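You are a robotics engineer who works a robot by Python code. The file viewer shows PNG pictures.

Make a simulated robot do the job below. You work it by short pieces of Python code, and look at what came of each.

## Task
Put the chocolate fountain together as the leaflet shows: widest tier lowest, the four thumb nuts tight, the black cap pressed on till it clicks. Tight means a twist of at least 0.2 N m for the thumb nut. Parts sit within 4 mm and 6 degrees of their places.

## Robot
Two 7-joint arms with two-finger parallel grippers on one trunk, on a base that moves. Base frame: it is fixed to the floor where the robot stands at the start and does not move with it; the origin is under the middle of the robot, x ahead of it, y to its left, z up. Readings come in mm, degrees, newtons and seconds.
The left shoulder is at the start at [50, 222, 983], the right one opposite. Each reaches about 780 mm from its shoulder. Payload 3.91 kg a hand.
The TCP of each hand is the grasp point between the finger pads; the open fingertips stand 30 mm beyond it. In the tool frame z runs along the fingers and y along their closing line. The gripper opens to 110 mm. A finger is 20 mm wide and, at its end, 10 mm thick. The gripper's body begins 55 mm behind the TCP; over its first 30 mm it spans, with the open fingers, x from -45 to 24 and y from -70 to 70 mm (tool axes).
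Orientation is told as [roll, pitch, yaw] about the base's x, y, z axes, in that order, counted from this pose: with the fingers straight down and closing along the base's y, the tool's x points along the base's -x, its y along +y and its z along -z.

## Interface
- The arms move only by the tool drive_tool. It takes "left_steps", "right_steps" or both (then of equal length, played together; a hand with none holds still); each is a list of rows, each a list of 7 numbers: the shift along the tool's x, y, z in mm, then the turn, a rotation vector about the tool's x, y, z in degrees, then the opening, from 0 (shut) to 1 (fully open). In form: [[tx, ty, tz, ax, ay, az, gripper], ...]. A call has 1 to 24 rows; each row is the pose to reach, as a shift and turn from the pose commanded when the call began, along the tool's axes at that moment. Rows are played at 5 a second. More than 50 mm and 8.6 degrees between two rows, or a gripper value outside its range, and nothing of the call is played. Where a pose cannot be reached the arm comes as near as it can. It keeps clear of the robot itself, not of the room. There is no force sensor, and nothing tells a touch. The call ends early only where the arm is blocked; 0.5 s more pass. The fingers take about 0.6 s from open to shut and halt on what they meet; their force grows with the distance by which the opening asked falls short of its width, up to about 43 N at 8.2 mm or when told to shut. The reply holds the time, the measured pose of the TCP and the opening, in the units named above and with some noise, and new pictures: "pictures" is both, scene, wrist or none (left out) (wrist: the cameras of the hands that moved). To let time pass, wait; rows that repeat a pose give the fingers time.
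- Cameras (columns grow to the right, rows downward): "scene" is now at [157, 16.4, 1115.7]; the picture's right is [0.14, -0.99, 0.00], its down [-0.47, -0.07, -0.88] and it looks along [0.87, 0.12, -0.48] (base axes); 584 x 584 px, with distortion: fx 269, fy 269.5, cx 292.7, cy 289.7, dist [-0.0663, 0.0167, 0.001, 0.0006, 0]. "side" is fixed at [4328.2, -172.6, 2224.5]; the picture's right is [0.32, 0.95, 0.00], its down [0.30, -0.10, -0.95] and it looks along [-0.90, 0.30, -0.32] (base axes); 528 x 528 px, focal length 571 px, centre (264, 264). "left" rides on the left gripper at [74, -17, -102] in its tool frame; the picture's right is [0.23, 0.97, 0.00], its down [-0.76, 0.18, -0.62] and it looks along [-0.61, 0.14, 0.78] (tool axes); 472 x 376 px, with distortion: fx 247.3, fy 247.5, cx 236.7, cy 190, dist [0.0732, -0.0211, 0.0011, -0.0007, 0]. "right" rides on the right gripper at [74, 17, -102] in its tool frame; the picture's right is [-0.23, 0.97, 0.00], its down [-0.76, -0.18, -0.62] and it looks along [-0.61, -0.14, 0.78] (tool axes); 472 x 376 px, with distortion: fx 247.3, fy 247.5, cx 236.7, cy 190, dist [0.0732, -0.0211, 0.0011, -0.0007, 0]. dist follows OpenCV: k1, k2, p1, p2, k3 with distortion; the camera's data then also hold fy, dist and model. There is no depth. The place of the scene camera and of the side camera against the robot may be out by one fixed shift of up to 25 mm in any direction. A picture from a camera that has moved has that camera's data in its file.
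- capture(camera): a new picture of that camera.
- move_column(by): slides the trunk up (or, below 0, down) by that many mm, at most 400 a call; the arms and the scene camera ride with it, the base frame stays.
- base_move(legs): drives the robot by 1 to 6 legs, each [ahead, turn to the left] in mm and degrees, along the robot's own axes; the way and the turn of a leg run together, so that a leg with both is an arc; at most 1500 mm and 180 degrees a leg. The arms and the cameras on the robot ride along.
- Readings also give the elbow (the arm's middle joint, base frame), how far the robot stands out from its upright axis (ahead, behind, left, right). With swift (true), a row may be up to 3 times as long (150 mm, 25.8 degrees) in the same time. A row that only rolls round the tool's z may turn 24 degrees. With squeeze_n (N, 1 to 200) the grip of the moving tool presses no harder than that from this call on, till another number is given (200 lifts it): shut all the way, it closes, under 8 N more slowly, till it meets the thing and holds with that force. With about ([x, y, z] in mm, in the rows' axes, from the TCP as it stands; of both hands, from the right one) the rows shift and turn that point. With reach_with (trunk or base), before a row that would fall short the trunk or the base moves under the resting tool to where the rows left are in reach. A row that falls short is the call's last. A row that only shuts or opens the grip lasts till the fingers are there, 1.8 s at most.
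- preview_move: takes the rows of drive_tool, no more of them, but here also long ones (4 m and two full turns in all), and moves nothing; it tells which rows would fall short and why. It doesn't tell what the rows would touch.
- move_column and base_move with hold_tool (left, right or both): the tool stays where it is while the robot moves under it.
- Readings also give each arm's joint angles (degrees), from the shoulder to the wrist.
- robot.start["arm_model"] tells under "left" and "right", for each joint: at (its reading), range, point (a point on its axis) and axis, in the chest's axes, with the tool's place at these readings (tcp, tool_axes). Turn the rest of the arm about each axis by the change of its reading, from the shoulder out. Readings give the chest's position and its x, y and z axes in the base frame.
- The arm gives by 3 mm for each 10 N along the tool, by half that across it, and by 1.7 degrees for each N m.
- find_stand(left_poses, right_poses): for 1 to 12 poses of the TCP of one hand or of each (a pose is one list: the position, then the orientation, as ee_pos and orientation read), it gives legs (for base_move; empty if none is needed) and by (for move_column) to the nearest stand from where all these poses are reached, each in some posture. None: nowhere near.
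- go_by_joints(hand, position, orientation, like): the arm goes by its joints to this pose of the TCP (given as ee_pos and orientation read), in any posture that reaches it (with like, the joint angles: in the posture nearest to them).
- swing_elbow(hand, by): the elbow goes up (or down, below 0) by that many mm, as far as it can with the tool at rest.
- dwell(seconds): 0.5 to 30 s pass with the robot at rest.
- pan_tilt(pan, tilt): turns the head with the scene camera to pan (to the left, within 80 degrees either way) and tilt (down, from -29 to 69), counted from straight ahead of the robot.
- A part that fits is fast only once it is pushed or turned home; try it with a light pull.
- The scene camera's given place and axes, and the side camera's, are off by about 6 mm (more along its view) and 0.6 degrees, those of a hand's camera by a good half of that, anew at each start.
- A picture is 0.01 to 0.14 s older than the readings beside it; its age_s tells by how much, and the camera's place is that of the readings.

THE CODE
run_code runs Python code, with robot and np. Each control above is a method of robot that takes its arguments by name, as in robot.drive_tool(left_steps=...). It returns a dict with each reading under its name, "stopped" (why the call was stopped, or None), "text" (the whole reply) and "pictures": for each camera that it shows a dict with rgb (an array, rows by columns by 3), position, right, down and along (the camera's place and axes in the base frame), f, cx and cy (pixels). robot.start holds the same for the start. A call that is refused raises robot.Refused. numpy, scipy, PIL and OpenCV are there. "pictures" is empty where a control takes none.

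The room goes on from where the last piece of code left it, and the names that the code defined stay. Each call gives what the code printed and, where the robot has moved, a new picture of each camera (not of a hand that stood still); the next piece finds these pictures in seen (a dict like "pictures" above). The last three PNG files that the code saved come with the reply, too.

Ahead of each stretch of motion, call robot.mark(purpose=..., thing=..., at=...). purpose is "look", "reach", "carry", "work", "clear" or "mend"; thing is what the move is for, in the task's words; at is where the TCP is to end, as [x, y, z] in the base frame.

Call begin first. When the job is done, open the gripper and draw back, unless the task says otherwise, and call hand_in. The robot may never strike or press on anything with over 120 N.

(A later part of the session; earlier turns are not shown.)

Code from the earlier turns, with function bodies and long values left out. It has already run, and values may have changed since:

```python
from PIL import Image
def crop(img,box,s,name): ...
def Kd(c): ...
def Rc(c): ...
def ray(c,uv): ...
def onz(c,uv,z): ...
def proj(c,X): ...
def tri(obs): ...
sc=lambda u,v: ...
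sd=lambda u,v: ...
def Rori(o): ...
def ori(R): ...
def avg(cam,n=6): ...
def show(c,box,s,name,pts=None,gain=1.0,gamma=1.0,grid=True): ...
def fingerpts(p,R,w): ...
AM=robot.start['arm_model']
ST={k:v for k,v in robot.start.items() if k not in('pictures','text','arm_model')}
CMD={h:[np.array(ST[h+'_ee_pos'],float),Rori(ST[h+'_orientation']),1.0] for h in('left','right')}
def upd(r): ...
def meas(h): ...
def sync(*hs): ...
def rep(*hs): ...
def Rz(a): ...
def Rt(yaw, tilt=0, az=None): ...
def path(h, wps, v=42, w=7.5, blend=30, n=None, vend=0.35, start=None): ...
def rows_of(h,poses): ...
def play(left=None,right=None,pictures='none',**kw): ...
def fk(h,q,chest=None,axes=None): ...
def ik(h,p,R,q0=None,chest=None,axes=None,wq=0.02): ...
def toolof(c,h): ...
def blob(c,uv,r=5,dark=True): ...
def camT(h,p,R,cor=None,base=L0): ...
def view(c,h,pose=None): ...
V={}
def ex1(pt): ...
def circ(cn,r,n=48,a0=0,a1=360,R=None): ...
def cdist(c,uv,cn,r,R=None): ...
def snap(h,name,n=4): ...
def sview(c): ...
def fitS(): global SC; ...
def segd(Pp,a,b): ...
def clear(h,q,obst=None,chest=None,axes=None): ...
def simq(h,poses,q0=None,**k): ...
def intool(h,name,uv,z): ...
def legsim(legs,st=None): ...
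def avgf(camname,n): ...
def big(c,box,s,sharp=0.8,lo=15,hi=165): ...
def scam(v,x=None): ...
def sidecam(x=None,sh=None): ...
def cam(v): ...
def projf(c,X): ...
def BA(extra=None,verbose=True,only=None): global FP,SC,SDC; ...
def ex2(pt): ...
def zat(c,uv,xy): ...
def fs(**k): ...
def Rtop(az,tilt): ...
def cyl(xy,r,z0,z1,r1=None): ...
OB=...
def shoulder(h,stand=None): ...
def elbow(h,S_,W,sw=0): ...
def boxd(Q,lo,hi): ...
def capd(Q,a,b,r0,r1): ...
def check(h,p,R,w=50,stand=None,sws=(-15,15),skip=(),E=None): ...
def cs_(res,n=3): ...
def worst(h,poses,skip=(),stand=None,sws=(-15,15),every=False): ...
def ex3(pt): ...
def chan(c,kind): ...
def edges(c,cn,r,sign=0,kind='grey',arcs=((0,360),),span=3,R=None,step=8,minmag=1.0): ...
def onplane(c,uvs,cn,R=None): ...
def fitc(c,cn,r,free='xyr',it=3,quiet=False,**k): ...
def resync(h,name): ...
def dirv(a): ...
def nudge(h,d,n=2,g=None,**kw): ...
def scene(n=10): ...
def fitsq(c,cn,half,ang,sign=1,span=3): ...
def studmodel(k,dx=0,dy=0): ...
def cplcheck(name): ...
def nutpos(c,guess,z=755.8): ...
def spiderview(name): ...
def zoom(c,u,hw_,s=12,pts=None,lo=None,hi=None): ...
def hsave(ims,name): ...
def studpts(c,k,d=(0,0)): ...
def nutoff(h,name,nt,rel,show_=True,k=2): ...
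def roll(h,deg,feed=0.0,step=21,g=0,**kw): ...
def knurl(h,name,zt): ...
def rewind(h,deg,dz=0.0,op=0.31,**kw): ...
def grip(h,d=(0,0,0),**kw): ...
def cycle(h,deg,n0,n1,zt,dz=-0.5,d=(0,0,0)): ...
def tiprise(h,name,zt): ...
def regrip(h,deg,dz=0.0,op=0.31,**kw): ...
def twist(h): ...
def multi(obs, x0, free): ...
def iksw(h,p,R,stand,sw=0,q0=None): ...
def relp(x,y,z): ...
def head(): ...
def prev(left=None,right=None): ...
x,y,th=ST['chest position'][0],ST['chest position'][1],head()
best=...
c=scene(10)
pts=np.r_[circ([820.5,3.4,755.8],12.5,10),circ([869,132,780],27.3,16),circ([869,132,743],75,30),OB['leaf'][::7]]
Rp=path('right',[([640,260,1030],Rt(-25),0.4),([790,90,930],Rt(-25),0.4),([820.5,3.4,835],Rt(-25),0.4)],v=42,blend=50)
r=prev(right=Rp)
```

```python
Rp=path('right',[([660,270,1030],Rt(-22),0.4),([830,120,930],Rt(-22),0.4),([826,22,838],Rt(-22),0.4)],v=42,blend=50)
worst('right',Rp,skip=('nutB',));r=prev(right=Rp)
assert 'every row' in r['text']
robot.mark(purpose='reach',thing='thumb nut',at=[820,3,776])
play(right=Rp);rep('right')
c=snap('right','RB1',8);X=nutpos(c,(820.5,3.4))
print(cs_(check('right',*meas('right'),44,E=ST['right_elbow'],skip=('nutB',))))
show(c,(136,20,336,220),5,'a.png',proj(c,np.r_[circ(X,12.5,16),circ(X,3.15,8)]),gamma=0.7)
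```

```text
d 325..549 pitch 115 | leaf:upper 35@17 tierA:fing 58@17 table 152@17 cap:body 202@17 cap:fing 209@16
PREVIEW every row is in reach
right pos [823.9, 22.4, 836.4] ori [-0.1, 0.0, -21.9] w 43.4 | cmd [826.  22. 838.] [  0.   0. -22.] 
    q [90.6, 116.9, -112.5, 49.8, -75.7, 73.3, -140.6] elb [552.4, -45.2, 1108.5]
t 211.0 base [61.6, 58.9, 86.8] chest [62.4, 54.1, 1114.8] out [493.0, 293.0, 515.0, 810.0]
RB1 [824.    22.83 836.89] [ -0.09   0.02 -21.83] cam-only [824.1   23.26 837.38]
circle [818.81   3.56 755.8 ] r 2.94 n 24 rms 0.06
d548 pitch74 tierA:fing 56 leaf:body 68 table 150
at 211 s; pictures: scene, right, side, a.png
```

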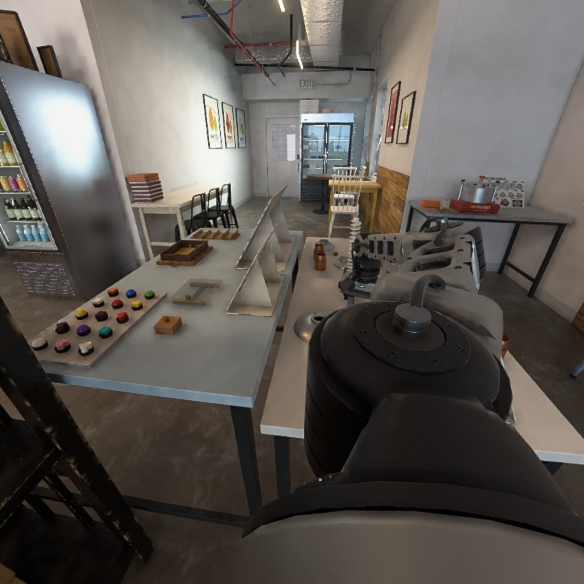

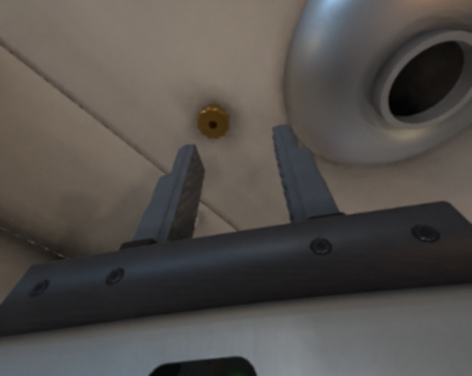

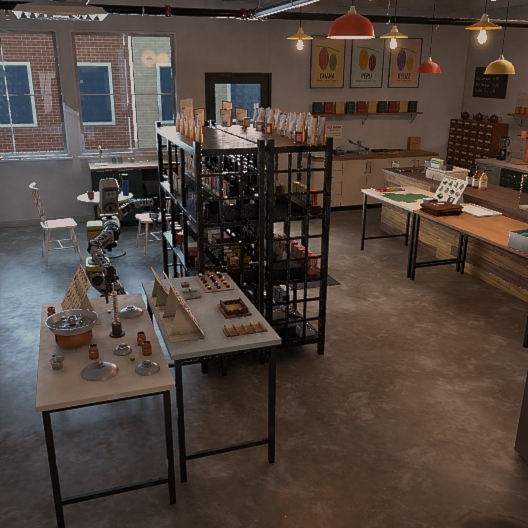

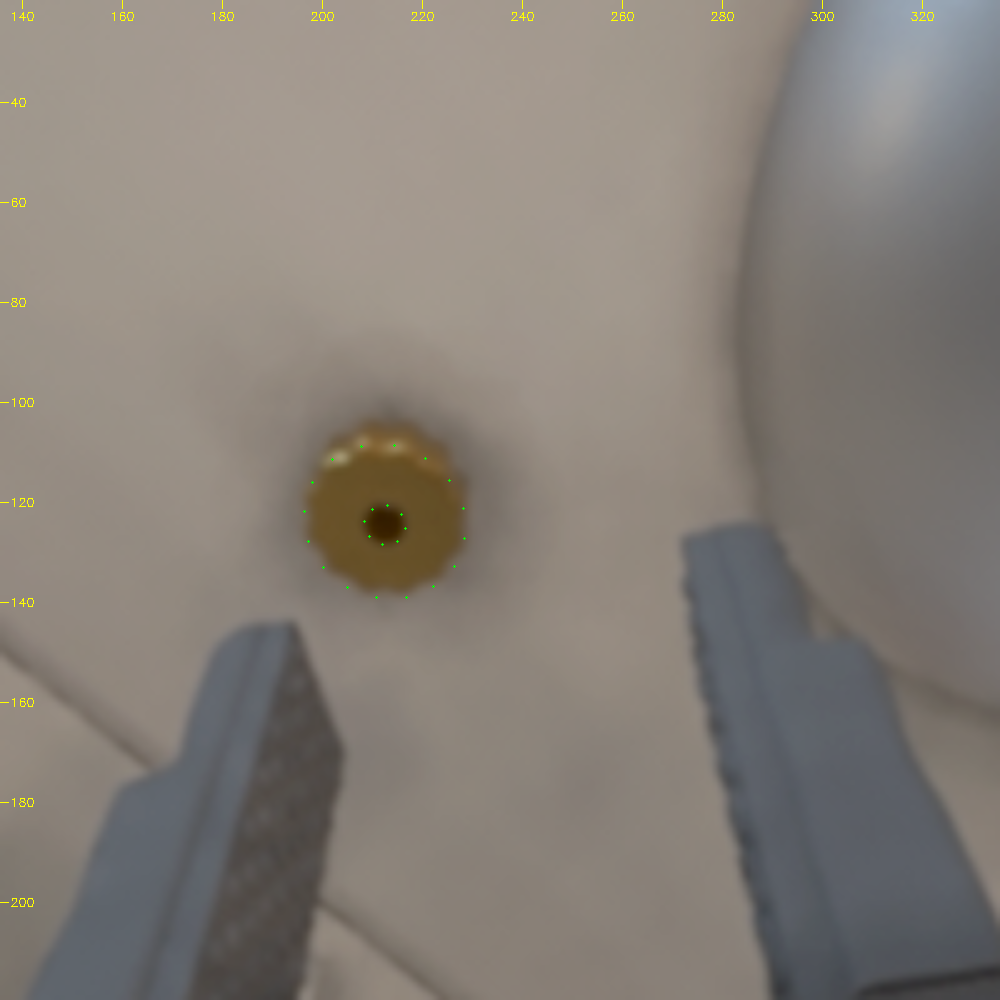

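```python
resync('right','RB1')
Rp=path('right',[([X[0],X[1],800],Rt(-22),0.4),([X[0],X[1],775.8],Rt(-22),0.4)],v=25,blend=10)
r=prev(right=Rp);assert 'every row' in r['text']
play(right=Rp);rep('right')
c=snap('right','RB2',8);X2=nutpos(c,X);v=V['RB2'];print('nut in tool',v['R'].T@(X2-v['p']))
show(c,(156,70,316,230),5,'a.png',proj(c,np.r_[circ(X2,12.5,16),circ(X2,3.15,8)]),gamma=0.7)
```

```text
PREVIEW every row is in reach
right pos [817.4, 2.8, 775.8] ori [-0.1, 0.0, -22.3] w 43.4 | cmd [818.81   3.56 775.8 ] [  0.   0. -22.] 
    q [102.5, 116.3, -130.0, 44.2, -72.5, 66.3, -144.8] elb [554.9, -35.9, 1078.3]
t 213.0 base [61.6, 58.9, 86.8] chest [62.4, 54.0, 1114.8] out [493.0, 293.0, 515.0, 804.0]
RB2 [818.13   3.62 775.53] [ -0.1    0.03 -22.22] cam-only [818.86   4.43 775.25]
circle [819.17   2.8  755.8 ] r 3.12 n 24 rms 0.03
nut in tool [-1.28 -0.33 19.72]
at 213 s; pictures: scene, right, side, a.png
```

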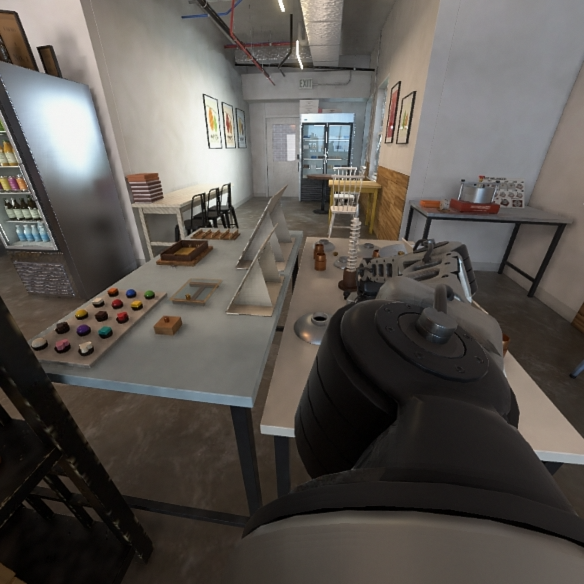

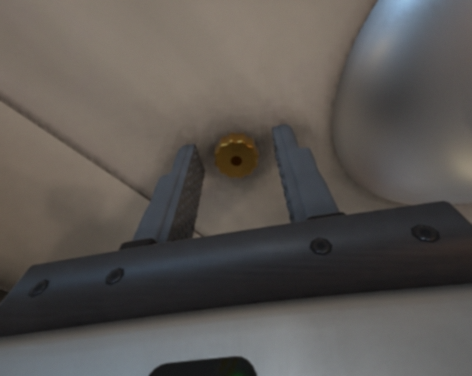

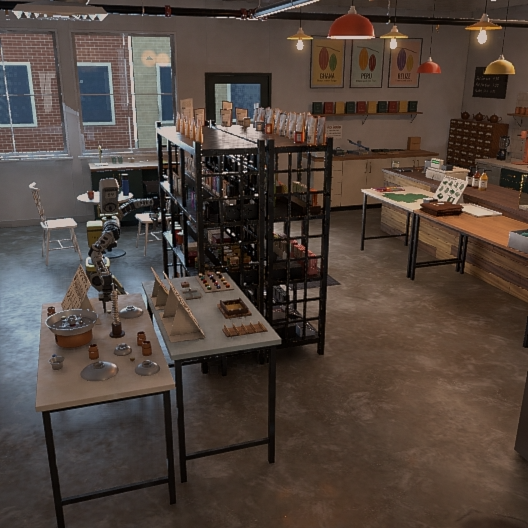

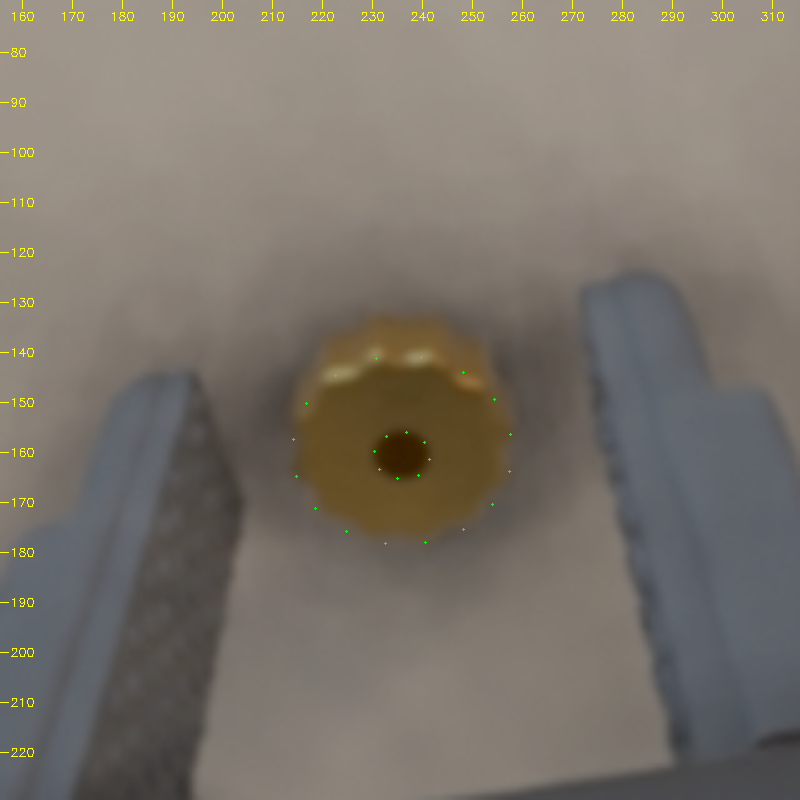

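```python
grip('right',(-1.1,-0.2,0));print(ST['right_width'])
c=snap('right','RB3',8);X3=nutpos(c,X2);v=V['RB3'];ntB=v['R'].T@(X3-v['p']);print('nut in tool',ntB)
im1=zoom(c,(236,155),40,8)
Rp=path('right',[([822,12,815],Rt(-22),0),([825,120,940],Rt(-22),0),([640,250,1050],Rt(-22),0),(relp(330,-300,1068),Rt(-22),0)],v=42,blend=45)
worst('right',Rp,skip=('nutB',));r=prev(right=Rp);assert 'every row' in r['text']
assert 20<ST['right_width']<27
robot.mark(purpose='carry',thing='thumb nut',at=[1122,-171,896])
play(right=Rp);rep('right');del OB['nutB']
c=snap('right','RB4',8);v=V['RB4'];n_=fitc(c,v['p']+v['R']@ntB,3.15,sign=1,span=3,step=15,quiet=True)[0];print('nut in tool',v['R'].T@(n_-v['p']))
Image.fromarray(np.hstack([im1,zoom(c,(236,155),40,8)])).save('a.png')
```

```text
24.6
RB3 [820.27   3.51 775.19] [ -0.07   0.01 -22.36] cam-only [820.04   4.12 775.39]
circle [820.05   3.75 755.8 ] r 3.09 n 24 rms 0.05
nut in tool [ 0.29  0.16 19.39]
d 323..555 pitch 116 | leaf:upper 32@0 tierA:fing 43@0 table 113@0 cap:body 183@0 bowl:body 214@0
PREVIEW every row is in reach
right pos [384.2, 366.0, 1067.1] ori [-0.1, 0.0, -22.4] w 24.6 | cmd [ 381.1   366.08 1068.  ] [  0.   0. -22.] 
    q [-6.9, 124.6, 21.0, 121.0, -54.4, 82.3, -33.8] elb [532.9, 116.7, 1284.9]
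t 218.9 base [61.6, 58.9, 86.8] chest [63.9, 54.6, 1113.3] out [493.0, 293.0, 514.0, 538.0]
RB4 [ 384.18  365.45 1066.54] [ -0.08   0.05 -22.38] cam-only [ 384.16  364.9  1065.99]
nut in tool [ 0.21  0.13 19.39]
at 219 s; pictures: scene, right, side, a.png
```

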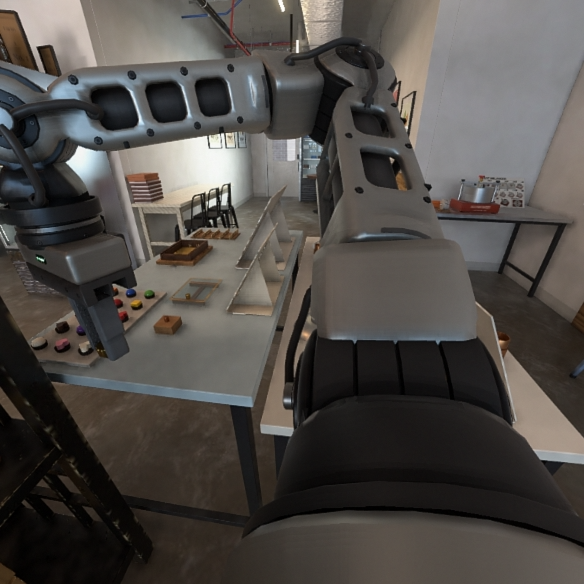

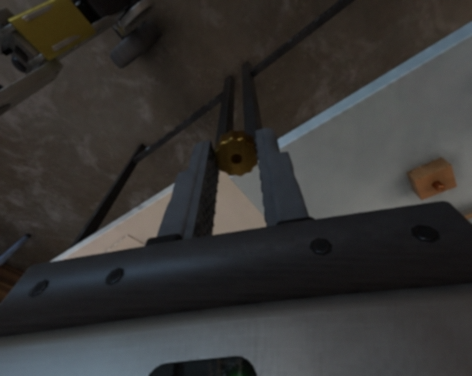

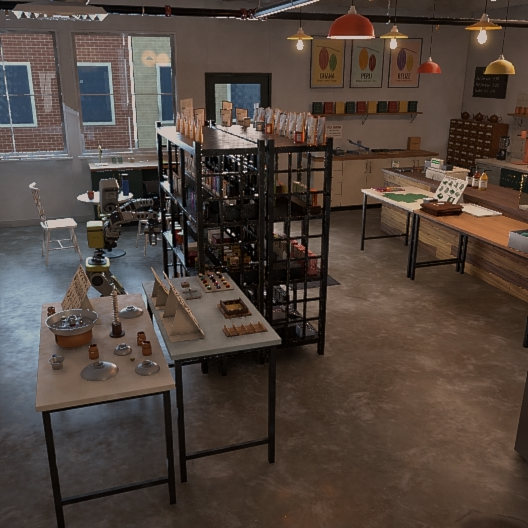

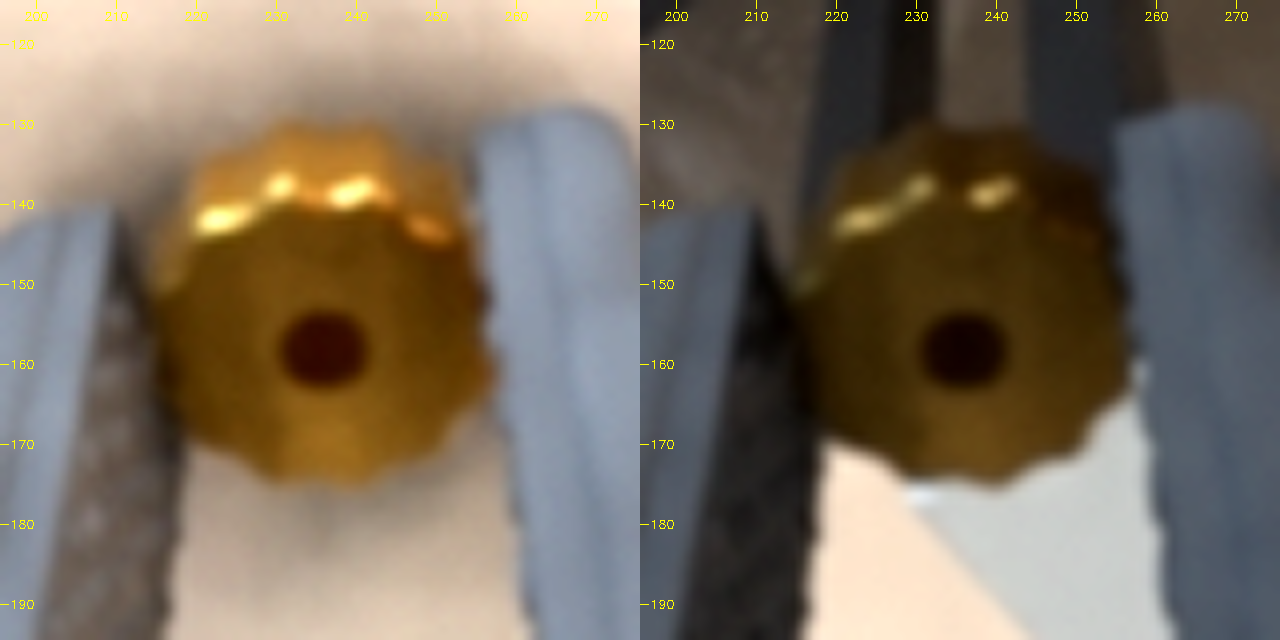

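```python
c=cam(V['RB1'])
cn,r_,E=fitc(c,[869,132,780],22.6,sign=1,span=6,free='xy')
cn,r_,E=fitc(c,cn,22.6,sign=1,span=3,free='xyz')
show(c,(272,0,472,180),5,'a.png',proj(c,np.r_[circ(cn,22.6,40),circ(cn,27.3,40),circ(cn-[0,0,11.5],27.3,40),circ([cn[0],cn[1],742],75,90)]),gamma=0.7)
print(AM['left']['range'],AM['right']['range'])
def side(cn,az,tilt,fwd=3,low=-10.5):
    # TCP so that the fingertip's lower corner stands fwd beyond the axis and low below the point cn
    R=Rtop(az,tilt);return np.array(cn,float)+dirv(az)*fwd+[0,0,low]-R@[-10,0,30],R
for hd in (-20,-30,-40):
  for az in (-20,-10,0):
    for tilt in (60,):
        p,R=side(cn,az,tilt);st=(63,55,hd,1113)
        print(hd,az,tilt,p,cs_(check('left',p,R,80,st,skip=('tierA',))),iksw('left',p,R,st))
```

```text
circle [867.87 132.32 780.  ] r 22.60 n 35 rms 0.28
circle [866.54 131.71 782.06] r 22.60 n 35 rms 0.07
[[-66.0, 170.0], [-23.0, 147.0], [-147.0, 147.0], [2.0, 144.0], [-164.0, 164.0], [-115.0, 115.0], [-172.0, 172.0]] [[-66.0, 170.0], [-23.0, 147.0], [-147.0, 147.0], [2.0, 144.0], [-164.0, 164.0], [-115.0, 115.0], [-172.0, 172.0]]
-20 -20 60 [849.65 137.86 795.22] d558 pitch13 table 43 leaf:fing 153 cap:fing 192 (array([  63.,   34.,  -83.,   44.,   36.,  -12., -131.]), 558)
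-20 -10 60 [848.84 134.83 795.22] d554 pitch21 table 43 leaf:fing 151 cap:fing 185 (array([  64.,   32.,  -85.,   46.,   16.,  -24., -105.]), 554)
-20 0 60 [848.56 131.71 795.22] d558 pitch31 table 43 leaf:fing 148 cap:fing 176 (array([ 65.,  28., -87.,  44.,  12., -34., -95.]), 558)
-30 -20 60 [849.65 137.86 795.22] d528 pitch17 table 43 leaf:fing 153 cap:fing 192 (array([  53.,   52.,  -72.,   60.,   21.,  -17., -117.]), 528)
-30 -10 60 [848.84 134.83 795.22] d523 pitch27 table 43 leaf:fing 151 cap:fing 185 (array([  55.,   50.,  -75.,   62.,   10.,  -29., -100.]), 523)
-30 0 60 [848.56 131.71 795.22] d525 pitch38 table 43 leaf:fing 148 cap:fing 176 (array([ 58.,  47., -78.,  61.,   8., -41., -91.]), 525)
-40 -20 60 [849.65 137.86 795.22] d503 pitch18 table 43 leaf:fing 153 cap:fing 192 (array([  29.,   65.,  -47.,   70.,   16.,  -19., -114.]), 503)
-40 -10 60 [848.84 134.83 795.22] d496 pitch29 table 43 leaf:fing 151 cap:fing 185 (array([ 34.,  64., -53.,  72.,   7., -32., -98.]), 496)
-40 0 60 [848.56 131.71 795.22] d497 pitch40 table 43 leaf:fing 148 cap:fing 176 (array([ 40.,  61., -60.,  72.,   5., -44., -90.]), 497)
at 219 s; pictures: a.png
```

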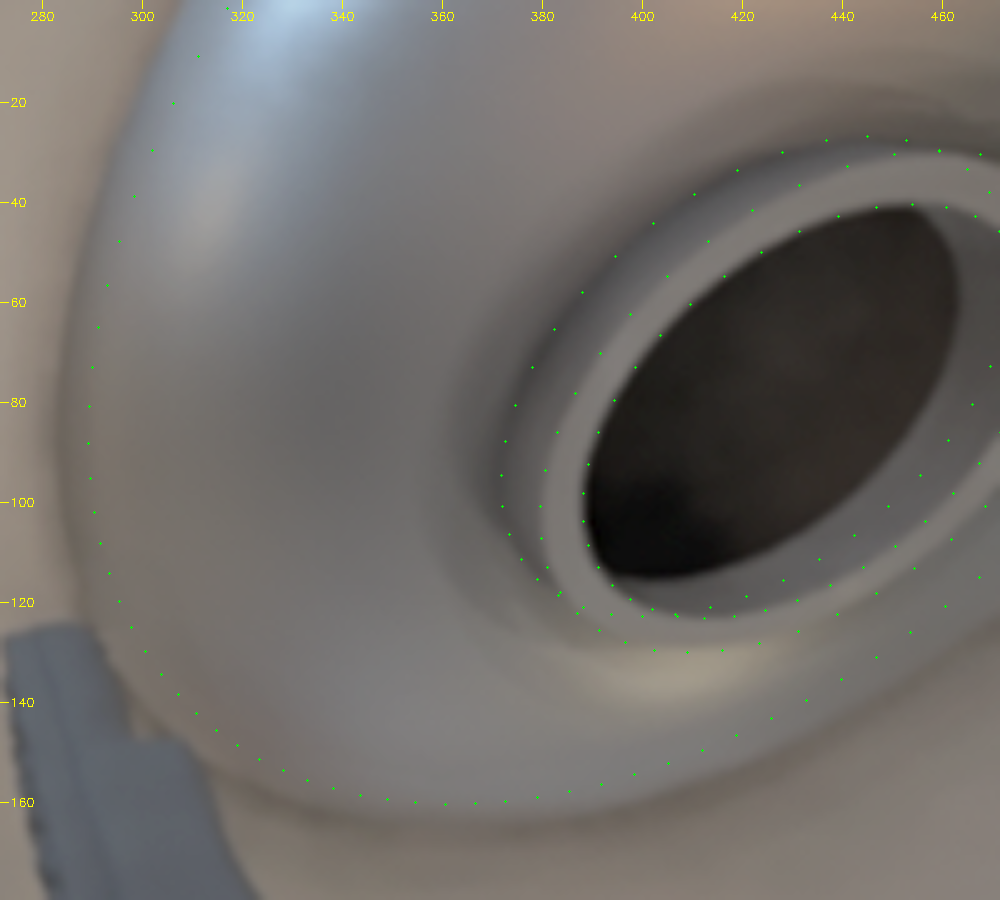

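```python
robot.mark(purpose='reach',thing='second tier',at=[849,136,795])
r=upd(robot.base_move(legs=[[0,-117]]));print(r['stopped'])
r=upd(robot.pan_tilt(pan=15,tilt=30));sync();CMD['left'][2]=0.7;CMD['right'][2]=0;rep()
tA=np.array([867.2,132,781.2])
c=scene(10);V['S_A']=c
u=proj(c,[tA]);show(c,(u[0]-60,u[1]-45,u[0]+60,u[1]+55),8,'a.png',proj(c,np.r_[circ(tA,22.6,20),circ(tA,27.3,20),circ([tA[0],tA[1],742],77.5,40)]))
```

```text
None
left pos [513.5, 61.5, 1046.0] ori [0.0, 0.0, 133.8] w 77.2 | cmd [ 513.5   61.5 1046. ] [  0.    0.  133.8] 
    q [106.1, 54.0, -85.4, 111.1, 105.4, -102.8, -138.4] elb [483.6, 339.2, 1167.8]
right pos [206.5, -367.4, 1066.7] ori [0.0, 0.0, -137.7] w 24.6 | cmd [ 206.5 -367.4 1066.7] [   0.     0.  -137.7] 
    q [-6.8, 124.5, 20.9, 121.1, -54.4, 82.4, -33.8] elb [-81.4, -393.1, 1281.5]
t 226.2 base [63.9, 53.1, -28.4] chest [64.7, 55.3, 1112.4] out [493.0, 293.0, 514.0, 538.0]
at 226 s; pictures: scene, right, left, side, a.png
```

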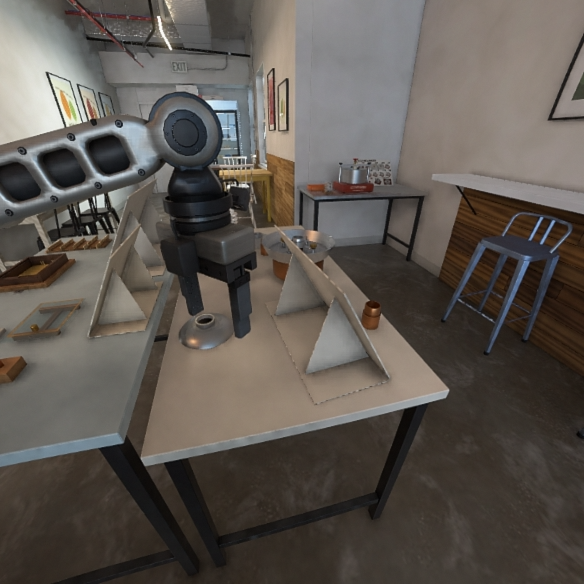

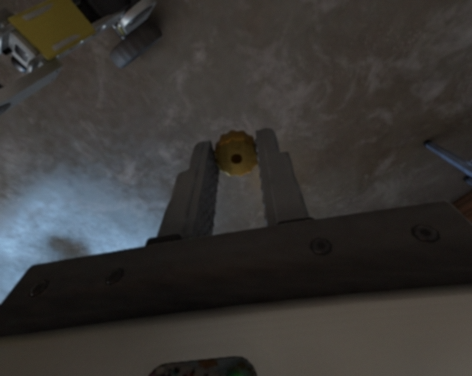

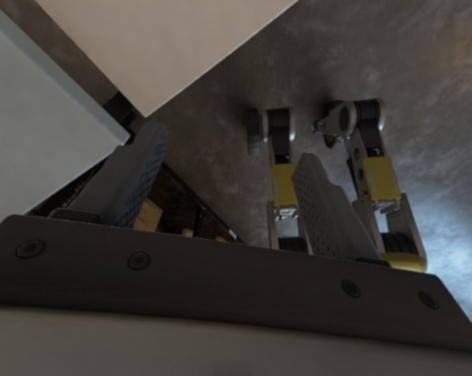

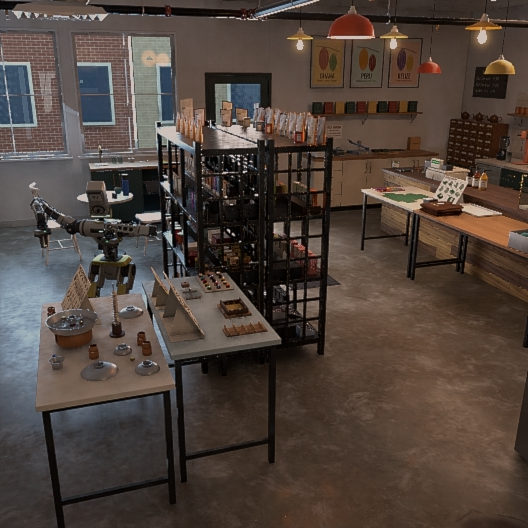

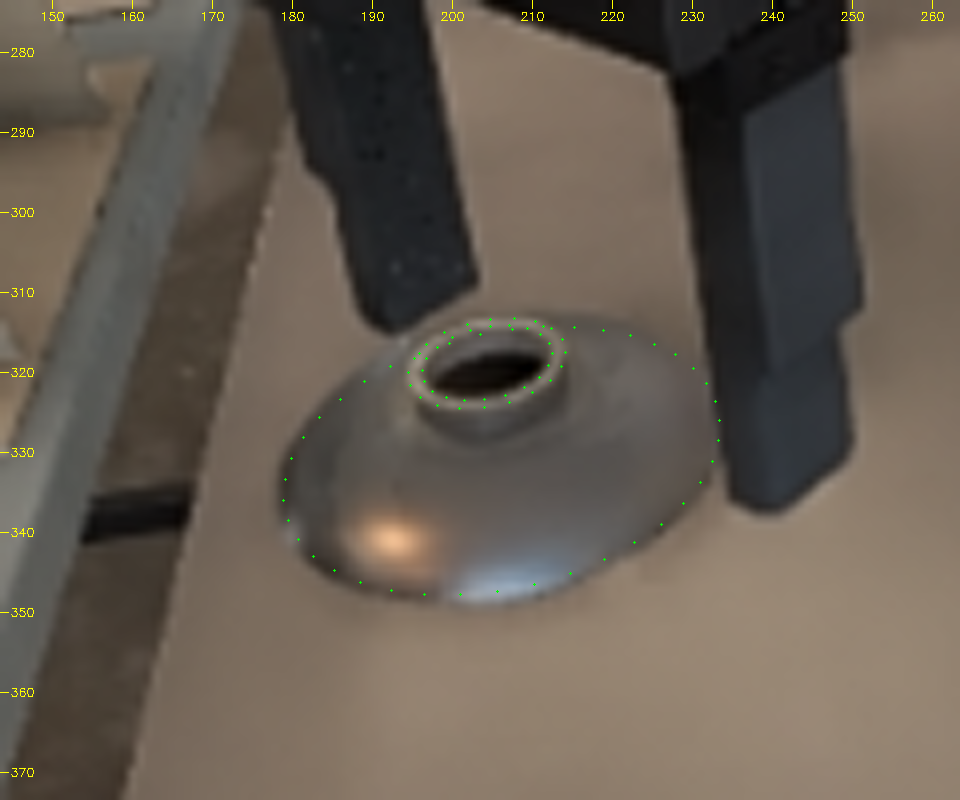

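```python
pA,RA=side(tA,-15,60)
pre=pA-40*RA[:,2]+[0,0,12]
Lp=path('left',[(pre-60*RA[:,2]+[0,0,25],RA,0.72),(pre,RA,0.72)],v=42,blend=40)
worst('left',Lp,skip=());r=prev(left=Lp);assert 'every row' in r['text']
play(left=Lp);rep('left')
c=snap('left','LA1',8)
cn,r_,E=fitc(c,tA,22.6,sign=1,span=5,free='xy');cn,r_,E=fitc(c,cn,22.6,sign=1,span=3,free='xyz')
show(c,(116,0,356,240),4,'a.png',proj(c,np.r_[circ(cn,22.6,40),circ(cn,27.3,40),circ(cn-[0,0,11.5],27.3,40),circ([cn[0],cn[1],742],77.5,90)]),gamma=0.8)
```

```text
d 344..483 pitch 110 | tierA:fing 32@11 table 74@11 leaf:fing 171@1 leaf:body 175@2 cap:fing 228@11
PREVIEW every row is in reach
left pos [815.6, 145.1, 825.9] ori [0.3, 60.0, 165.3] w 79.2 | cmd [816.37 145.62 826.36] [  0.  60. 165.] 
    q [67.9, 59.2, -94.5, 76.7, 10.6, -29.3, -91.0] elb [469.0, 364.9, 1045.5]
t 229.3 base [63.9, 53.1, -28.4] chest [64.1, 55.1, 1110.0] out [659.0, 293.0, 527.0, 538.0]
LA1 [816.35 146.13 826.23] [  0.21  59.96 165.11] cam-only [817.1  147.16 826.56]
circle [868.76 132.21 781.2 ] r 22.60 n 45 rms 0.37
circle [867.23 132.81 783.68] r 22.60 n 45 rms 0.09
at 229 s; pictures: scene, left, side, a.png
```

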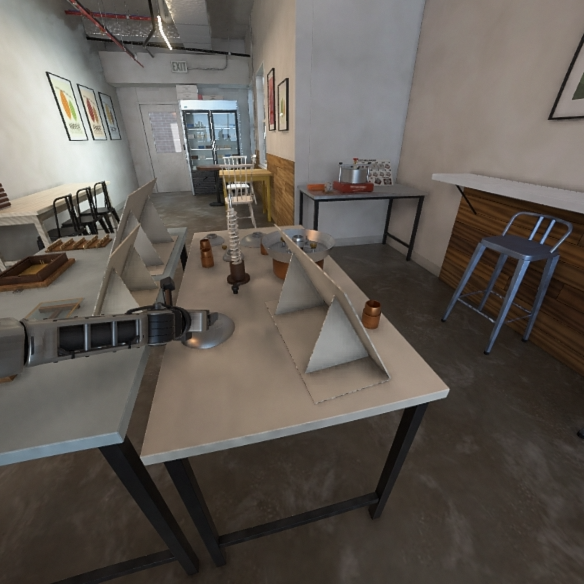

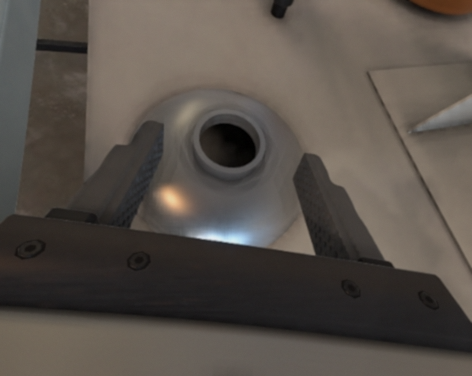

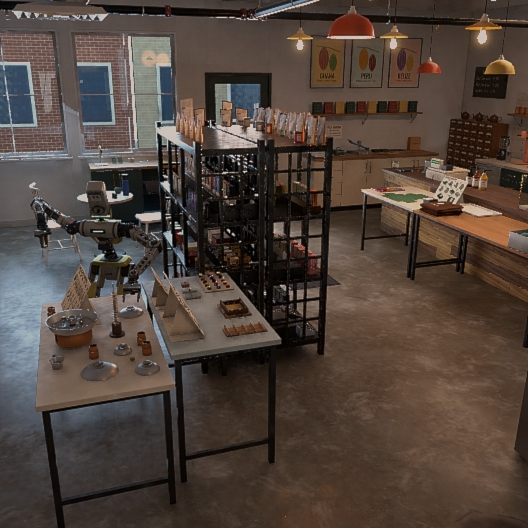

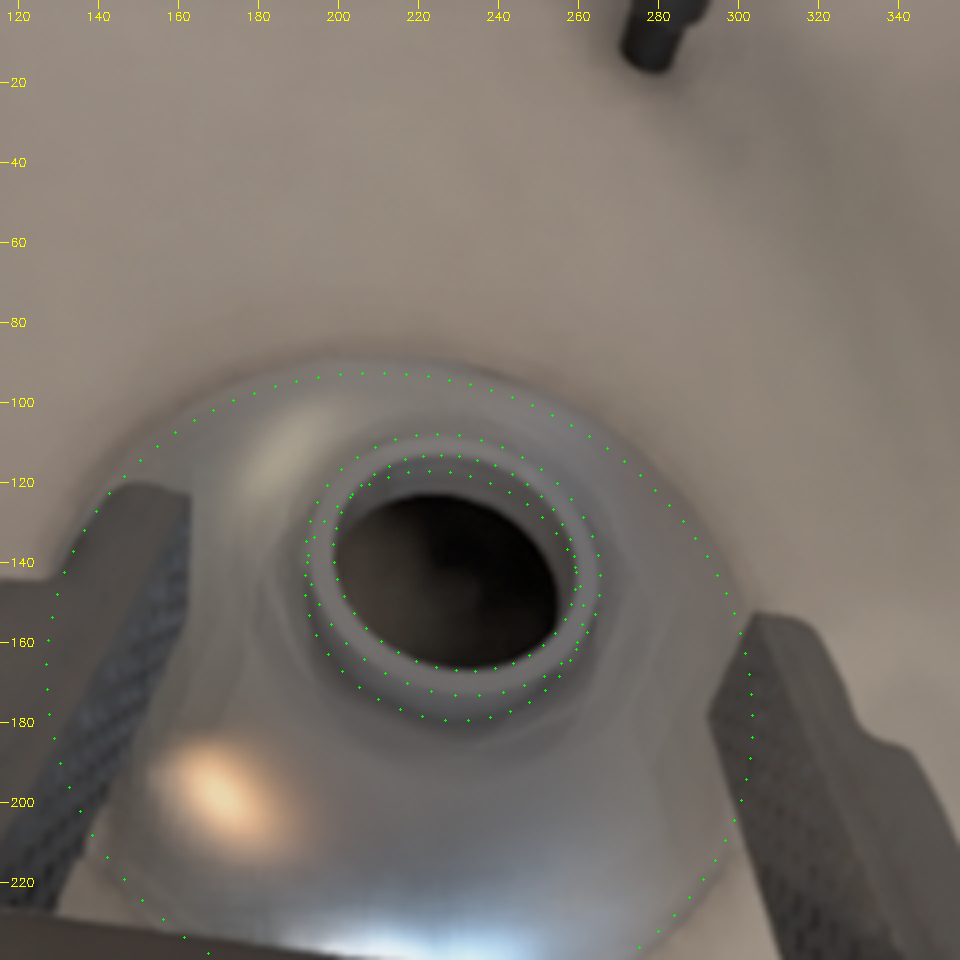

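```python
cR=cam(V['RB1']);ER=fitc(cR,[866.54,131.71,782.06],22.6,sign=1,span=3,free='xyz')[2]
cS=V['S_A'];ES=edges(cS,[867.2,132,781.5],22.6,sign=1,span=1.5)
x=multi([(c,E),(cR,ER)],[867,132,782,22.6],'xyzr')
x2=multi([(c,E),(cR,ER),(cS,ES)],[867,132,782,22.6],'xyzr')
o,ro,Eo=fitc(c,x[:3],27.3,sign=-1,span=3,free='r')
b_,rb,Eb=fitc(c,[x[0],x[1],x[2]-14],x[3],sign=1,span=4,free='z',arcs=((-70,40),))
rim=fitc(c,[x[0],x[1],743],79,span=4,free='r',arcs=((-80,50),))
show(c,(176,85,286,195),9,'a.png',proj(c,np.r_[circ(x[:3],x[3],40),circ(x[:3],ro,40),circ(x[:3]-[0,0,11.5],ro,40,100,230),circ(b_,x[3],20,-90,60)]),gamma=0.8,gain=1.5)
```

```text
circle [866.54 131.71 782.06] r 22.60 n 35 rms 0.07
[867.83 132.29 781.12  22.91] rms 0.81
[867.84 132.28 781.08  22.87] rms 0.71
circle [867.83 132.29 781.12] r 27.15 n 45 rms 0.47
circle [867.83 132.29 769.89] r 22.91 n 13 rms 0.12
circle [867.83 132.29 743.  ] r 81.07 n 16 rms 1.97
at 229 s; pictures: a.png
```

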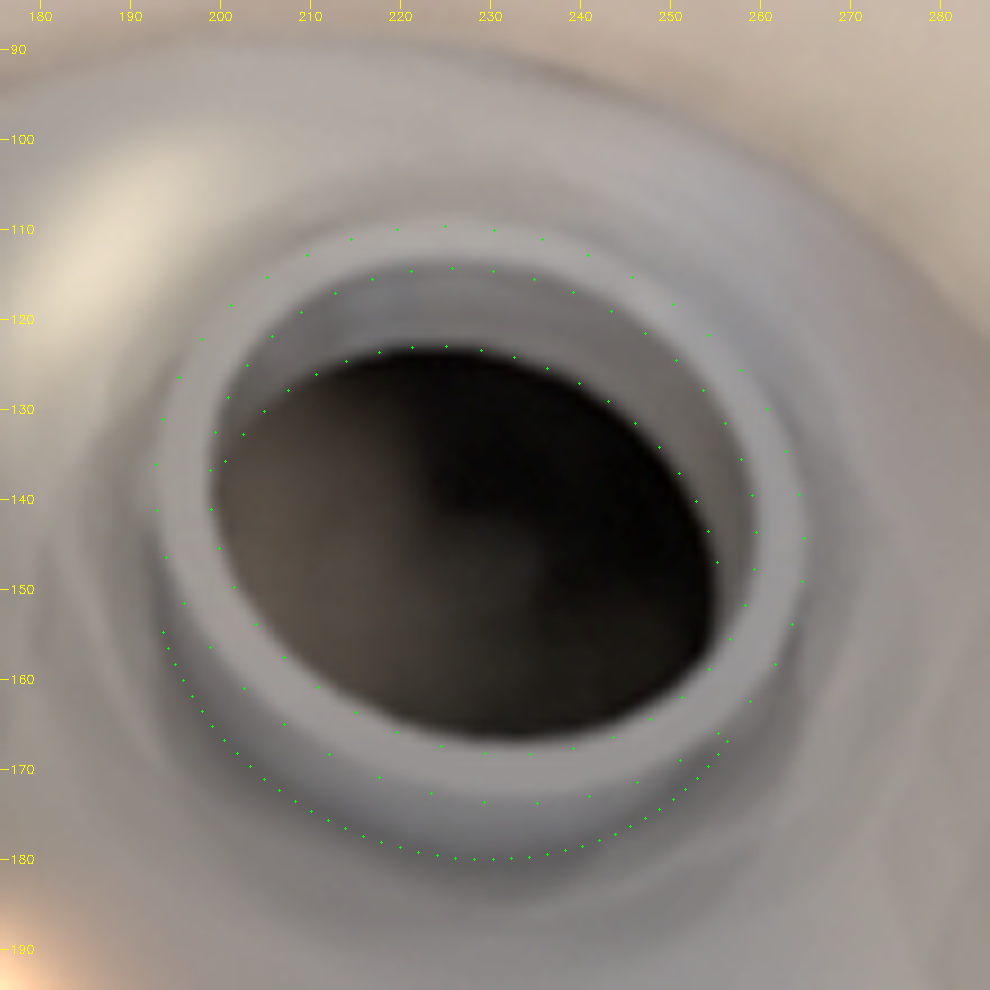

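```python
resync('left','LA1')
tA=np.array([868.4,132.4,781.8]);pA,RA=side(tA,-15,60,fwd=4,low=-9.8)
Lp=path('left',[(pA-12*RA[:,2]+[0,0,4],RA,0.66),(pA,RA,0.66)],v=24,blend=10)
play(left=Lp);rep('left')
c=snap('left','LA2',8);v=V['LA2']
cn,r_,E=fitc(c,tA,22.8,sign=1,span=4,free='xy');cn2,r_,E=fitc(c,cn,22.8,sign=1,span=3,free='xyz')
print('corner',v['p']+v['R']@[-10,0,30],'collar in tool',v['R'].T@(cn2-v['p']),'wanted',RA.T@(tA-pA))
show(c,(136,60,336,240),5,'a.png',proj(c,np.r_[circ(cn2,22.8,40),circ(cn2,27.3,40)]),gamma=0.8)
```

```text
left pos [851.9, 136.7, 797.1] ori [0.3, 59.9, 165.1] w 72.9 | cmd [852.   136.79 795.66] [  0.  60. 165.] 
    q [66.2, 49.5, -94.7, 58.6, 11.1, -20.9, -91.2] elb [483.0, 323.9, 1025.7]
t 230.4 base [63.8, 53.2, -28.4] chest [64.1, 55.2, 1110.0] out [695.0, 293.0, 501.0, 538.0]
LA2 [852.93 136.65 797.14] [  0.17  59.93 165.03] cam-only [853.96 136.6  797.19]
circle [867.65 132.65 781.8 ] r 22.80 n 45 rms 0.29
circle [867.45 132.73 782.21] r 22.80 n 44 rms 0.13
corner [873.15 131.15 773.46] collar in tool [-5.39 -0.03 20.5 ] wanted [-3.51 -0.   21.64]
at 230 s; pictures: scene, left, side, a.png
```

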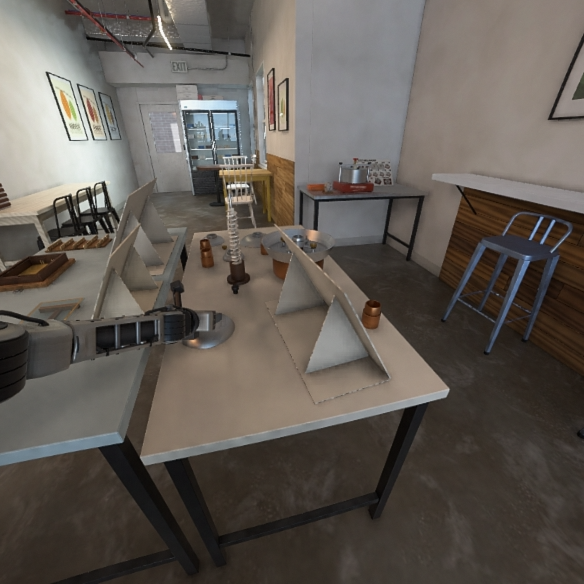

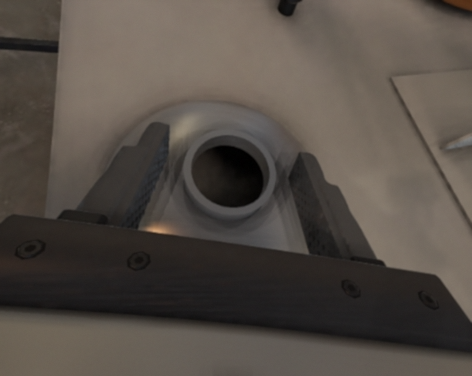

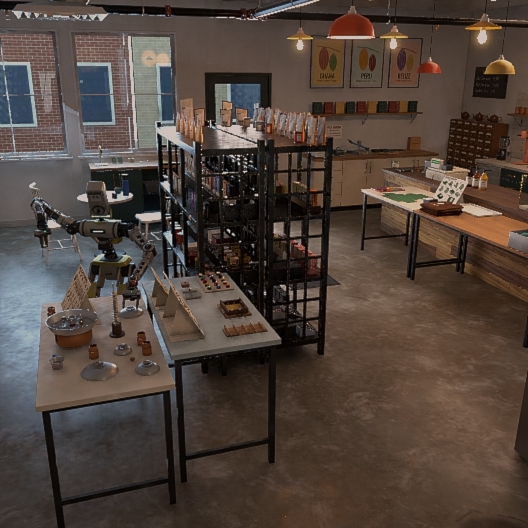

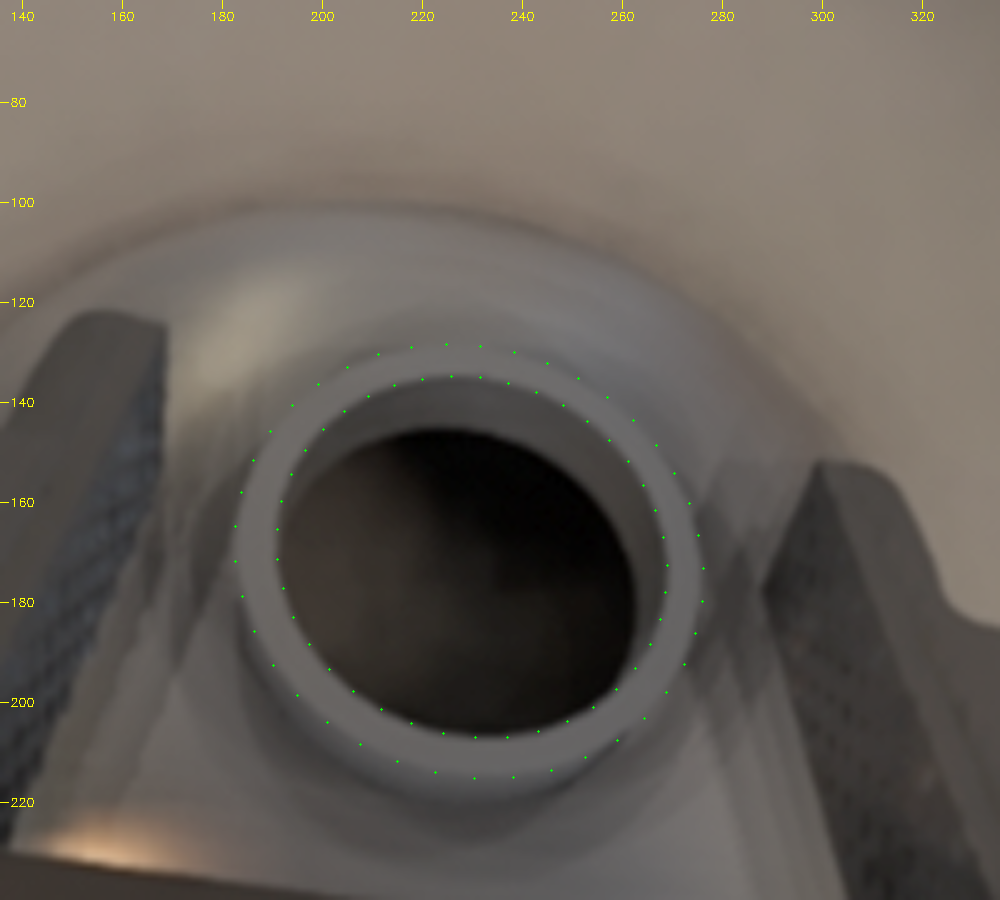

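```python
grip('left',(-3.2,0,-2.3));print(ST['left_width'])
c=snap('left','LA3',8);v=V['LA3']
cn3,r_,E=fitc(c,cn2,22.8,sign=1,span=3,free='xyz');ctA=v['R'].T@(cn3-v['p']);print('collar in tool',ctA)
im1=show(c,(116,60,356,260),3,None,gamma=0.8)
assert 50<ST['left_width']<56
robot.mark(purpose='carry',thing='second tier',at=[1169,-218,1000])
p0,R0_,_=CMD['left']
play(left=path('left',[(p0+[-8,2,45],R0_,0)],v=25))
c=snap('left','LA4',8);v=V['LA4']
cn4,r_,E=fitc(c,v['p']+v['R']@ctA,22.8,sign=1,span=3,free='xyz');print('collar in tool',v['R'].T@(cn4-v['p']),ST['left_width'])
Image.fromarray(np.hstack([im1,show(c,(116,60,356,260),3,None,gamma=0.8)])).save('a.png')
```

```text
52.0
LA3 [850.43 137.97 796.8 ] [  0.11  60.04 165.12] cam-only [851.15 138.63 797.09]
circle [867.2  133.63 782.13] r 22.80 n 43 rms 0.14
collar in tool [-4.06 -0.16 22.33]
LA4 [842.31 140.43 840.23] [  0.14  59.87 165.04] cam-only [843.02 141.06 839.96]
circle [861.21 133.6  816.3 ] r 22.80 n 18 rms 0.55
collar in tool [-10.64   1.64  29.33] 52.0
at 232 s; pictures: scene, left, side, a.png
```

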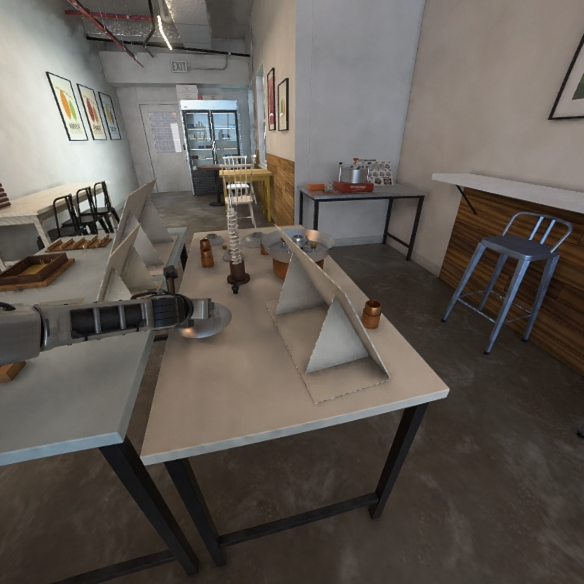

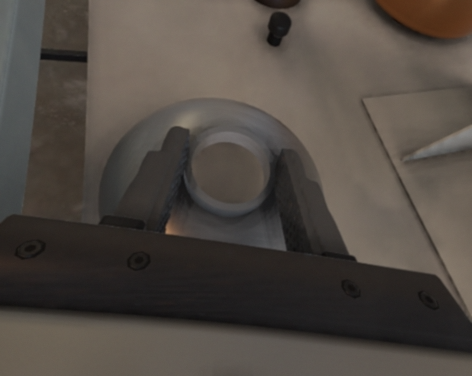

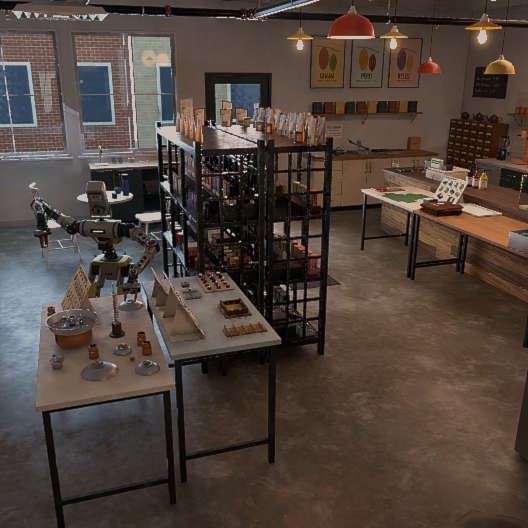

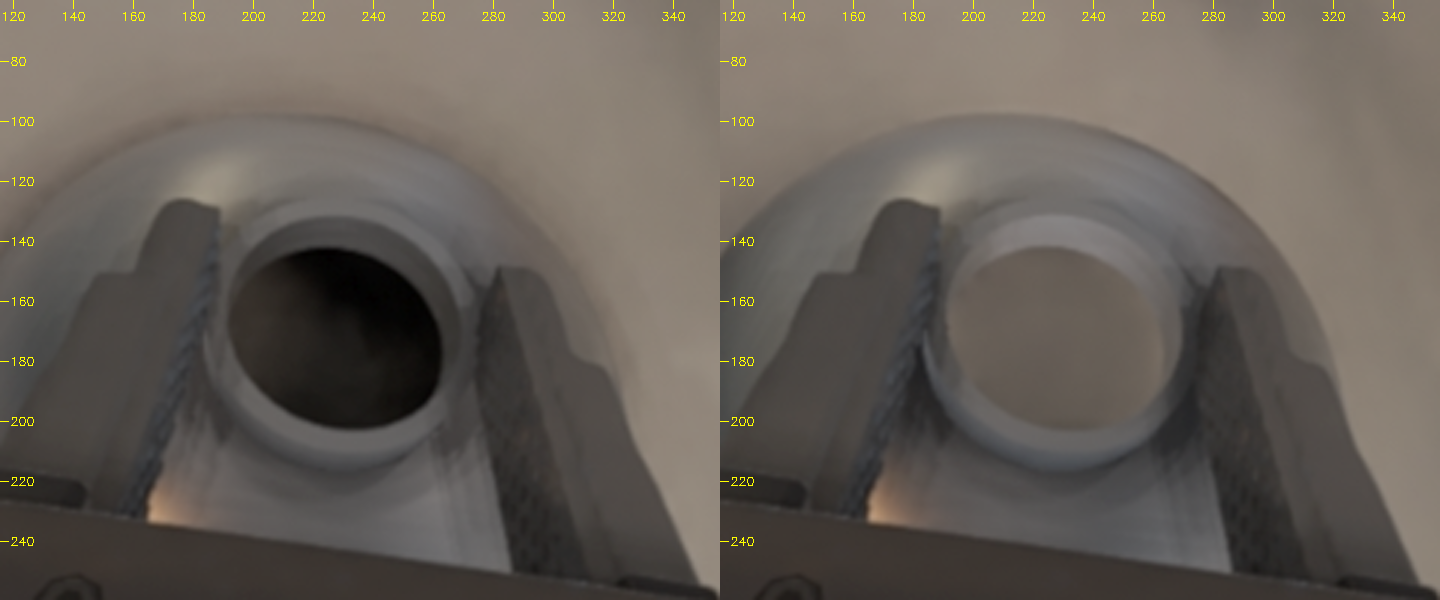

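```python
del OB['tierA']
Lp=path('left',[(relp(500,300,1010),Rtop(-25,60),0),(relp(450,270,1120),Rtop(-35,60),0)],v=42,blend=50)
worst('left',Lp);r=prev(left=Lp);assert 'every row' in r['text']
play(left=Lp);rep()
legs=[[200,-59],[400,0],[540,87],[560,0]]
print(legsim(legs))
```

```text
d 267..481 pitch 71 | table 102@0 leaf:body 174@5 leaf:fing 177@7 cap:fing 227@0 holder:fing 292@0
PREVIEW every row is in reach
left pos [589.4, 75.5, 1120.8] ori [-0.3, 59.8, 144.7] w 52.0 | cmd [ 588.64   76.66 1120.  ] [  0.  60. 145.] 
    q [103.6, 78.8, -79.8, 133.8, 61.3, -66.8, -125.0] elb [417.4, 447.0, 1136.7]
right pos [206.6, -367.4, 1066.6] ori [0.0, 0.0, -137.7] w 24.6 | cmd [ 206.5 -367.4 1066.7] [   0.     0.  -137.7] 
    q [-6.9, 124.4, 20.8, 121.3, -54.6, 82.1, -33.7] elb [-81.3, -391.8, 1285.9]
t 235.0 base [63.9, 53.1, -28.4] chest [62.5, 56.2, 1114.5] out [486.0, 293.0, 573.0, 539.0]
[(164, -106, np.float64(-87.6)), (180, -506, np.float64(-87.6)), (532, -847, np.float64(-0.6)), (1092, -853, np.float64(-0.6))]
at 235 s; pictures: scene, left, side
```

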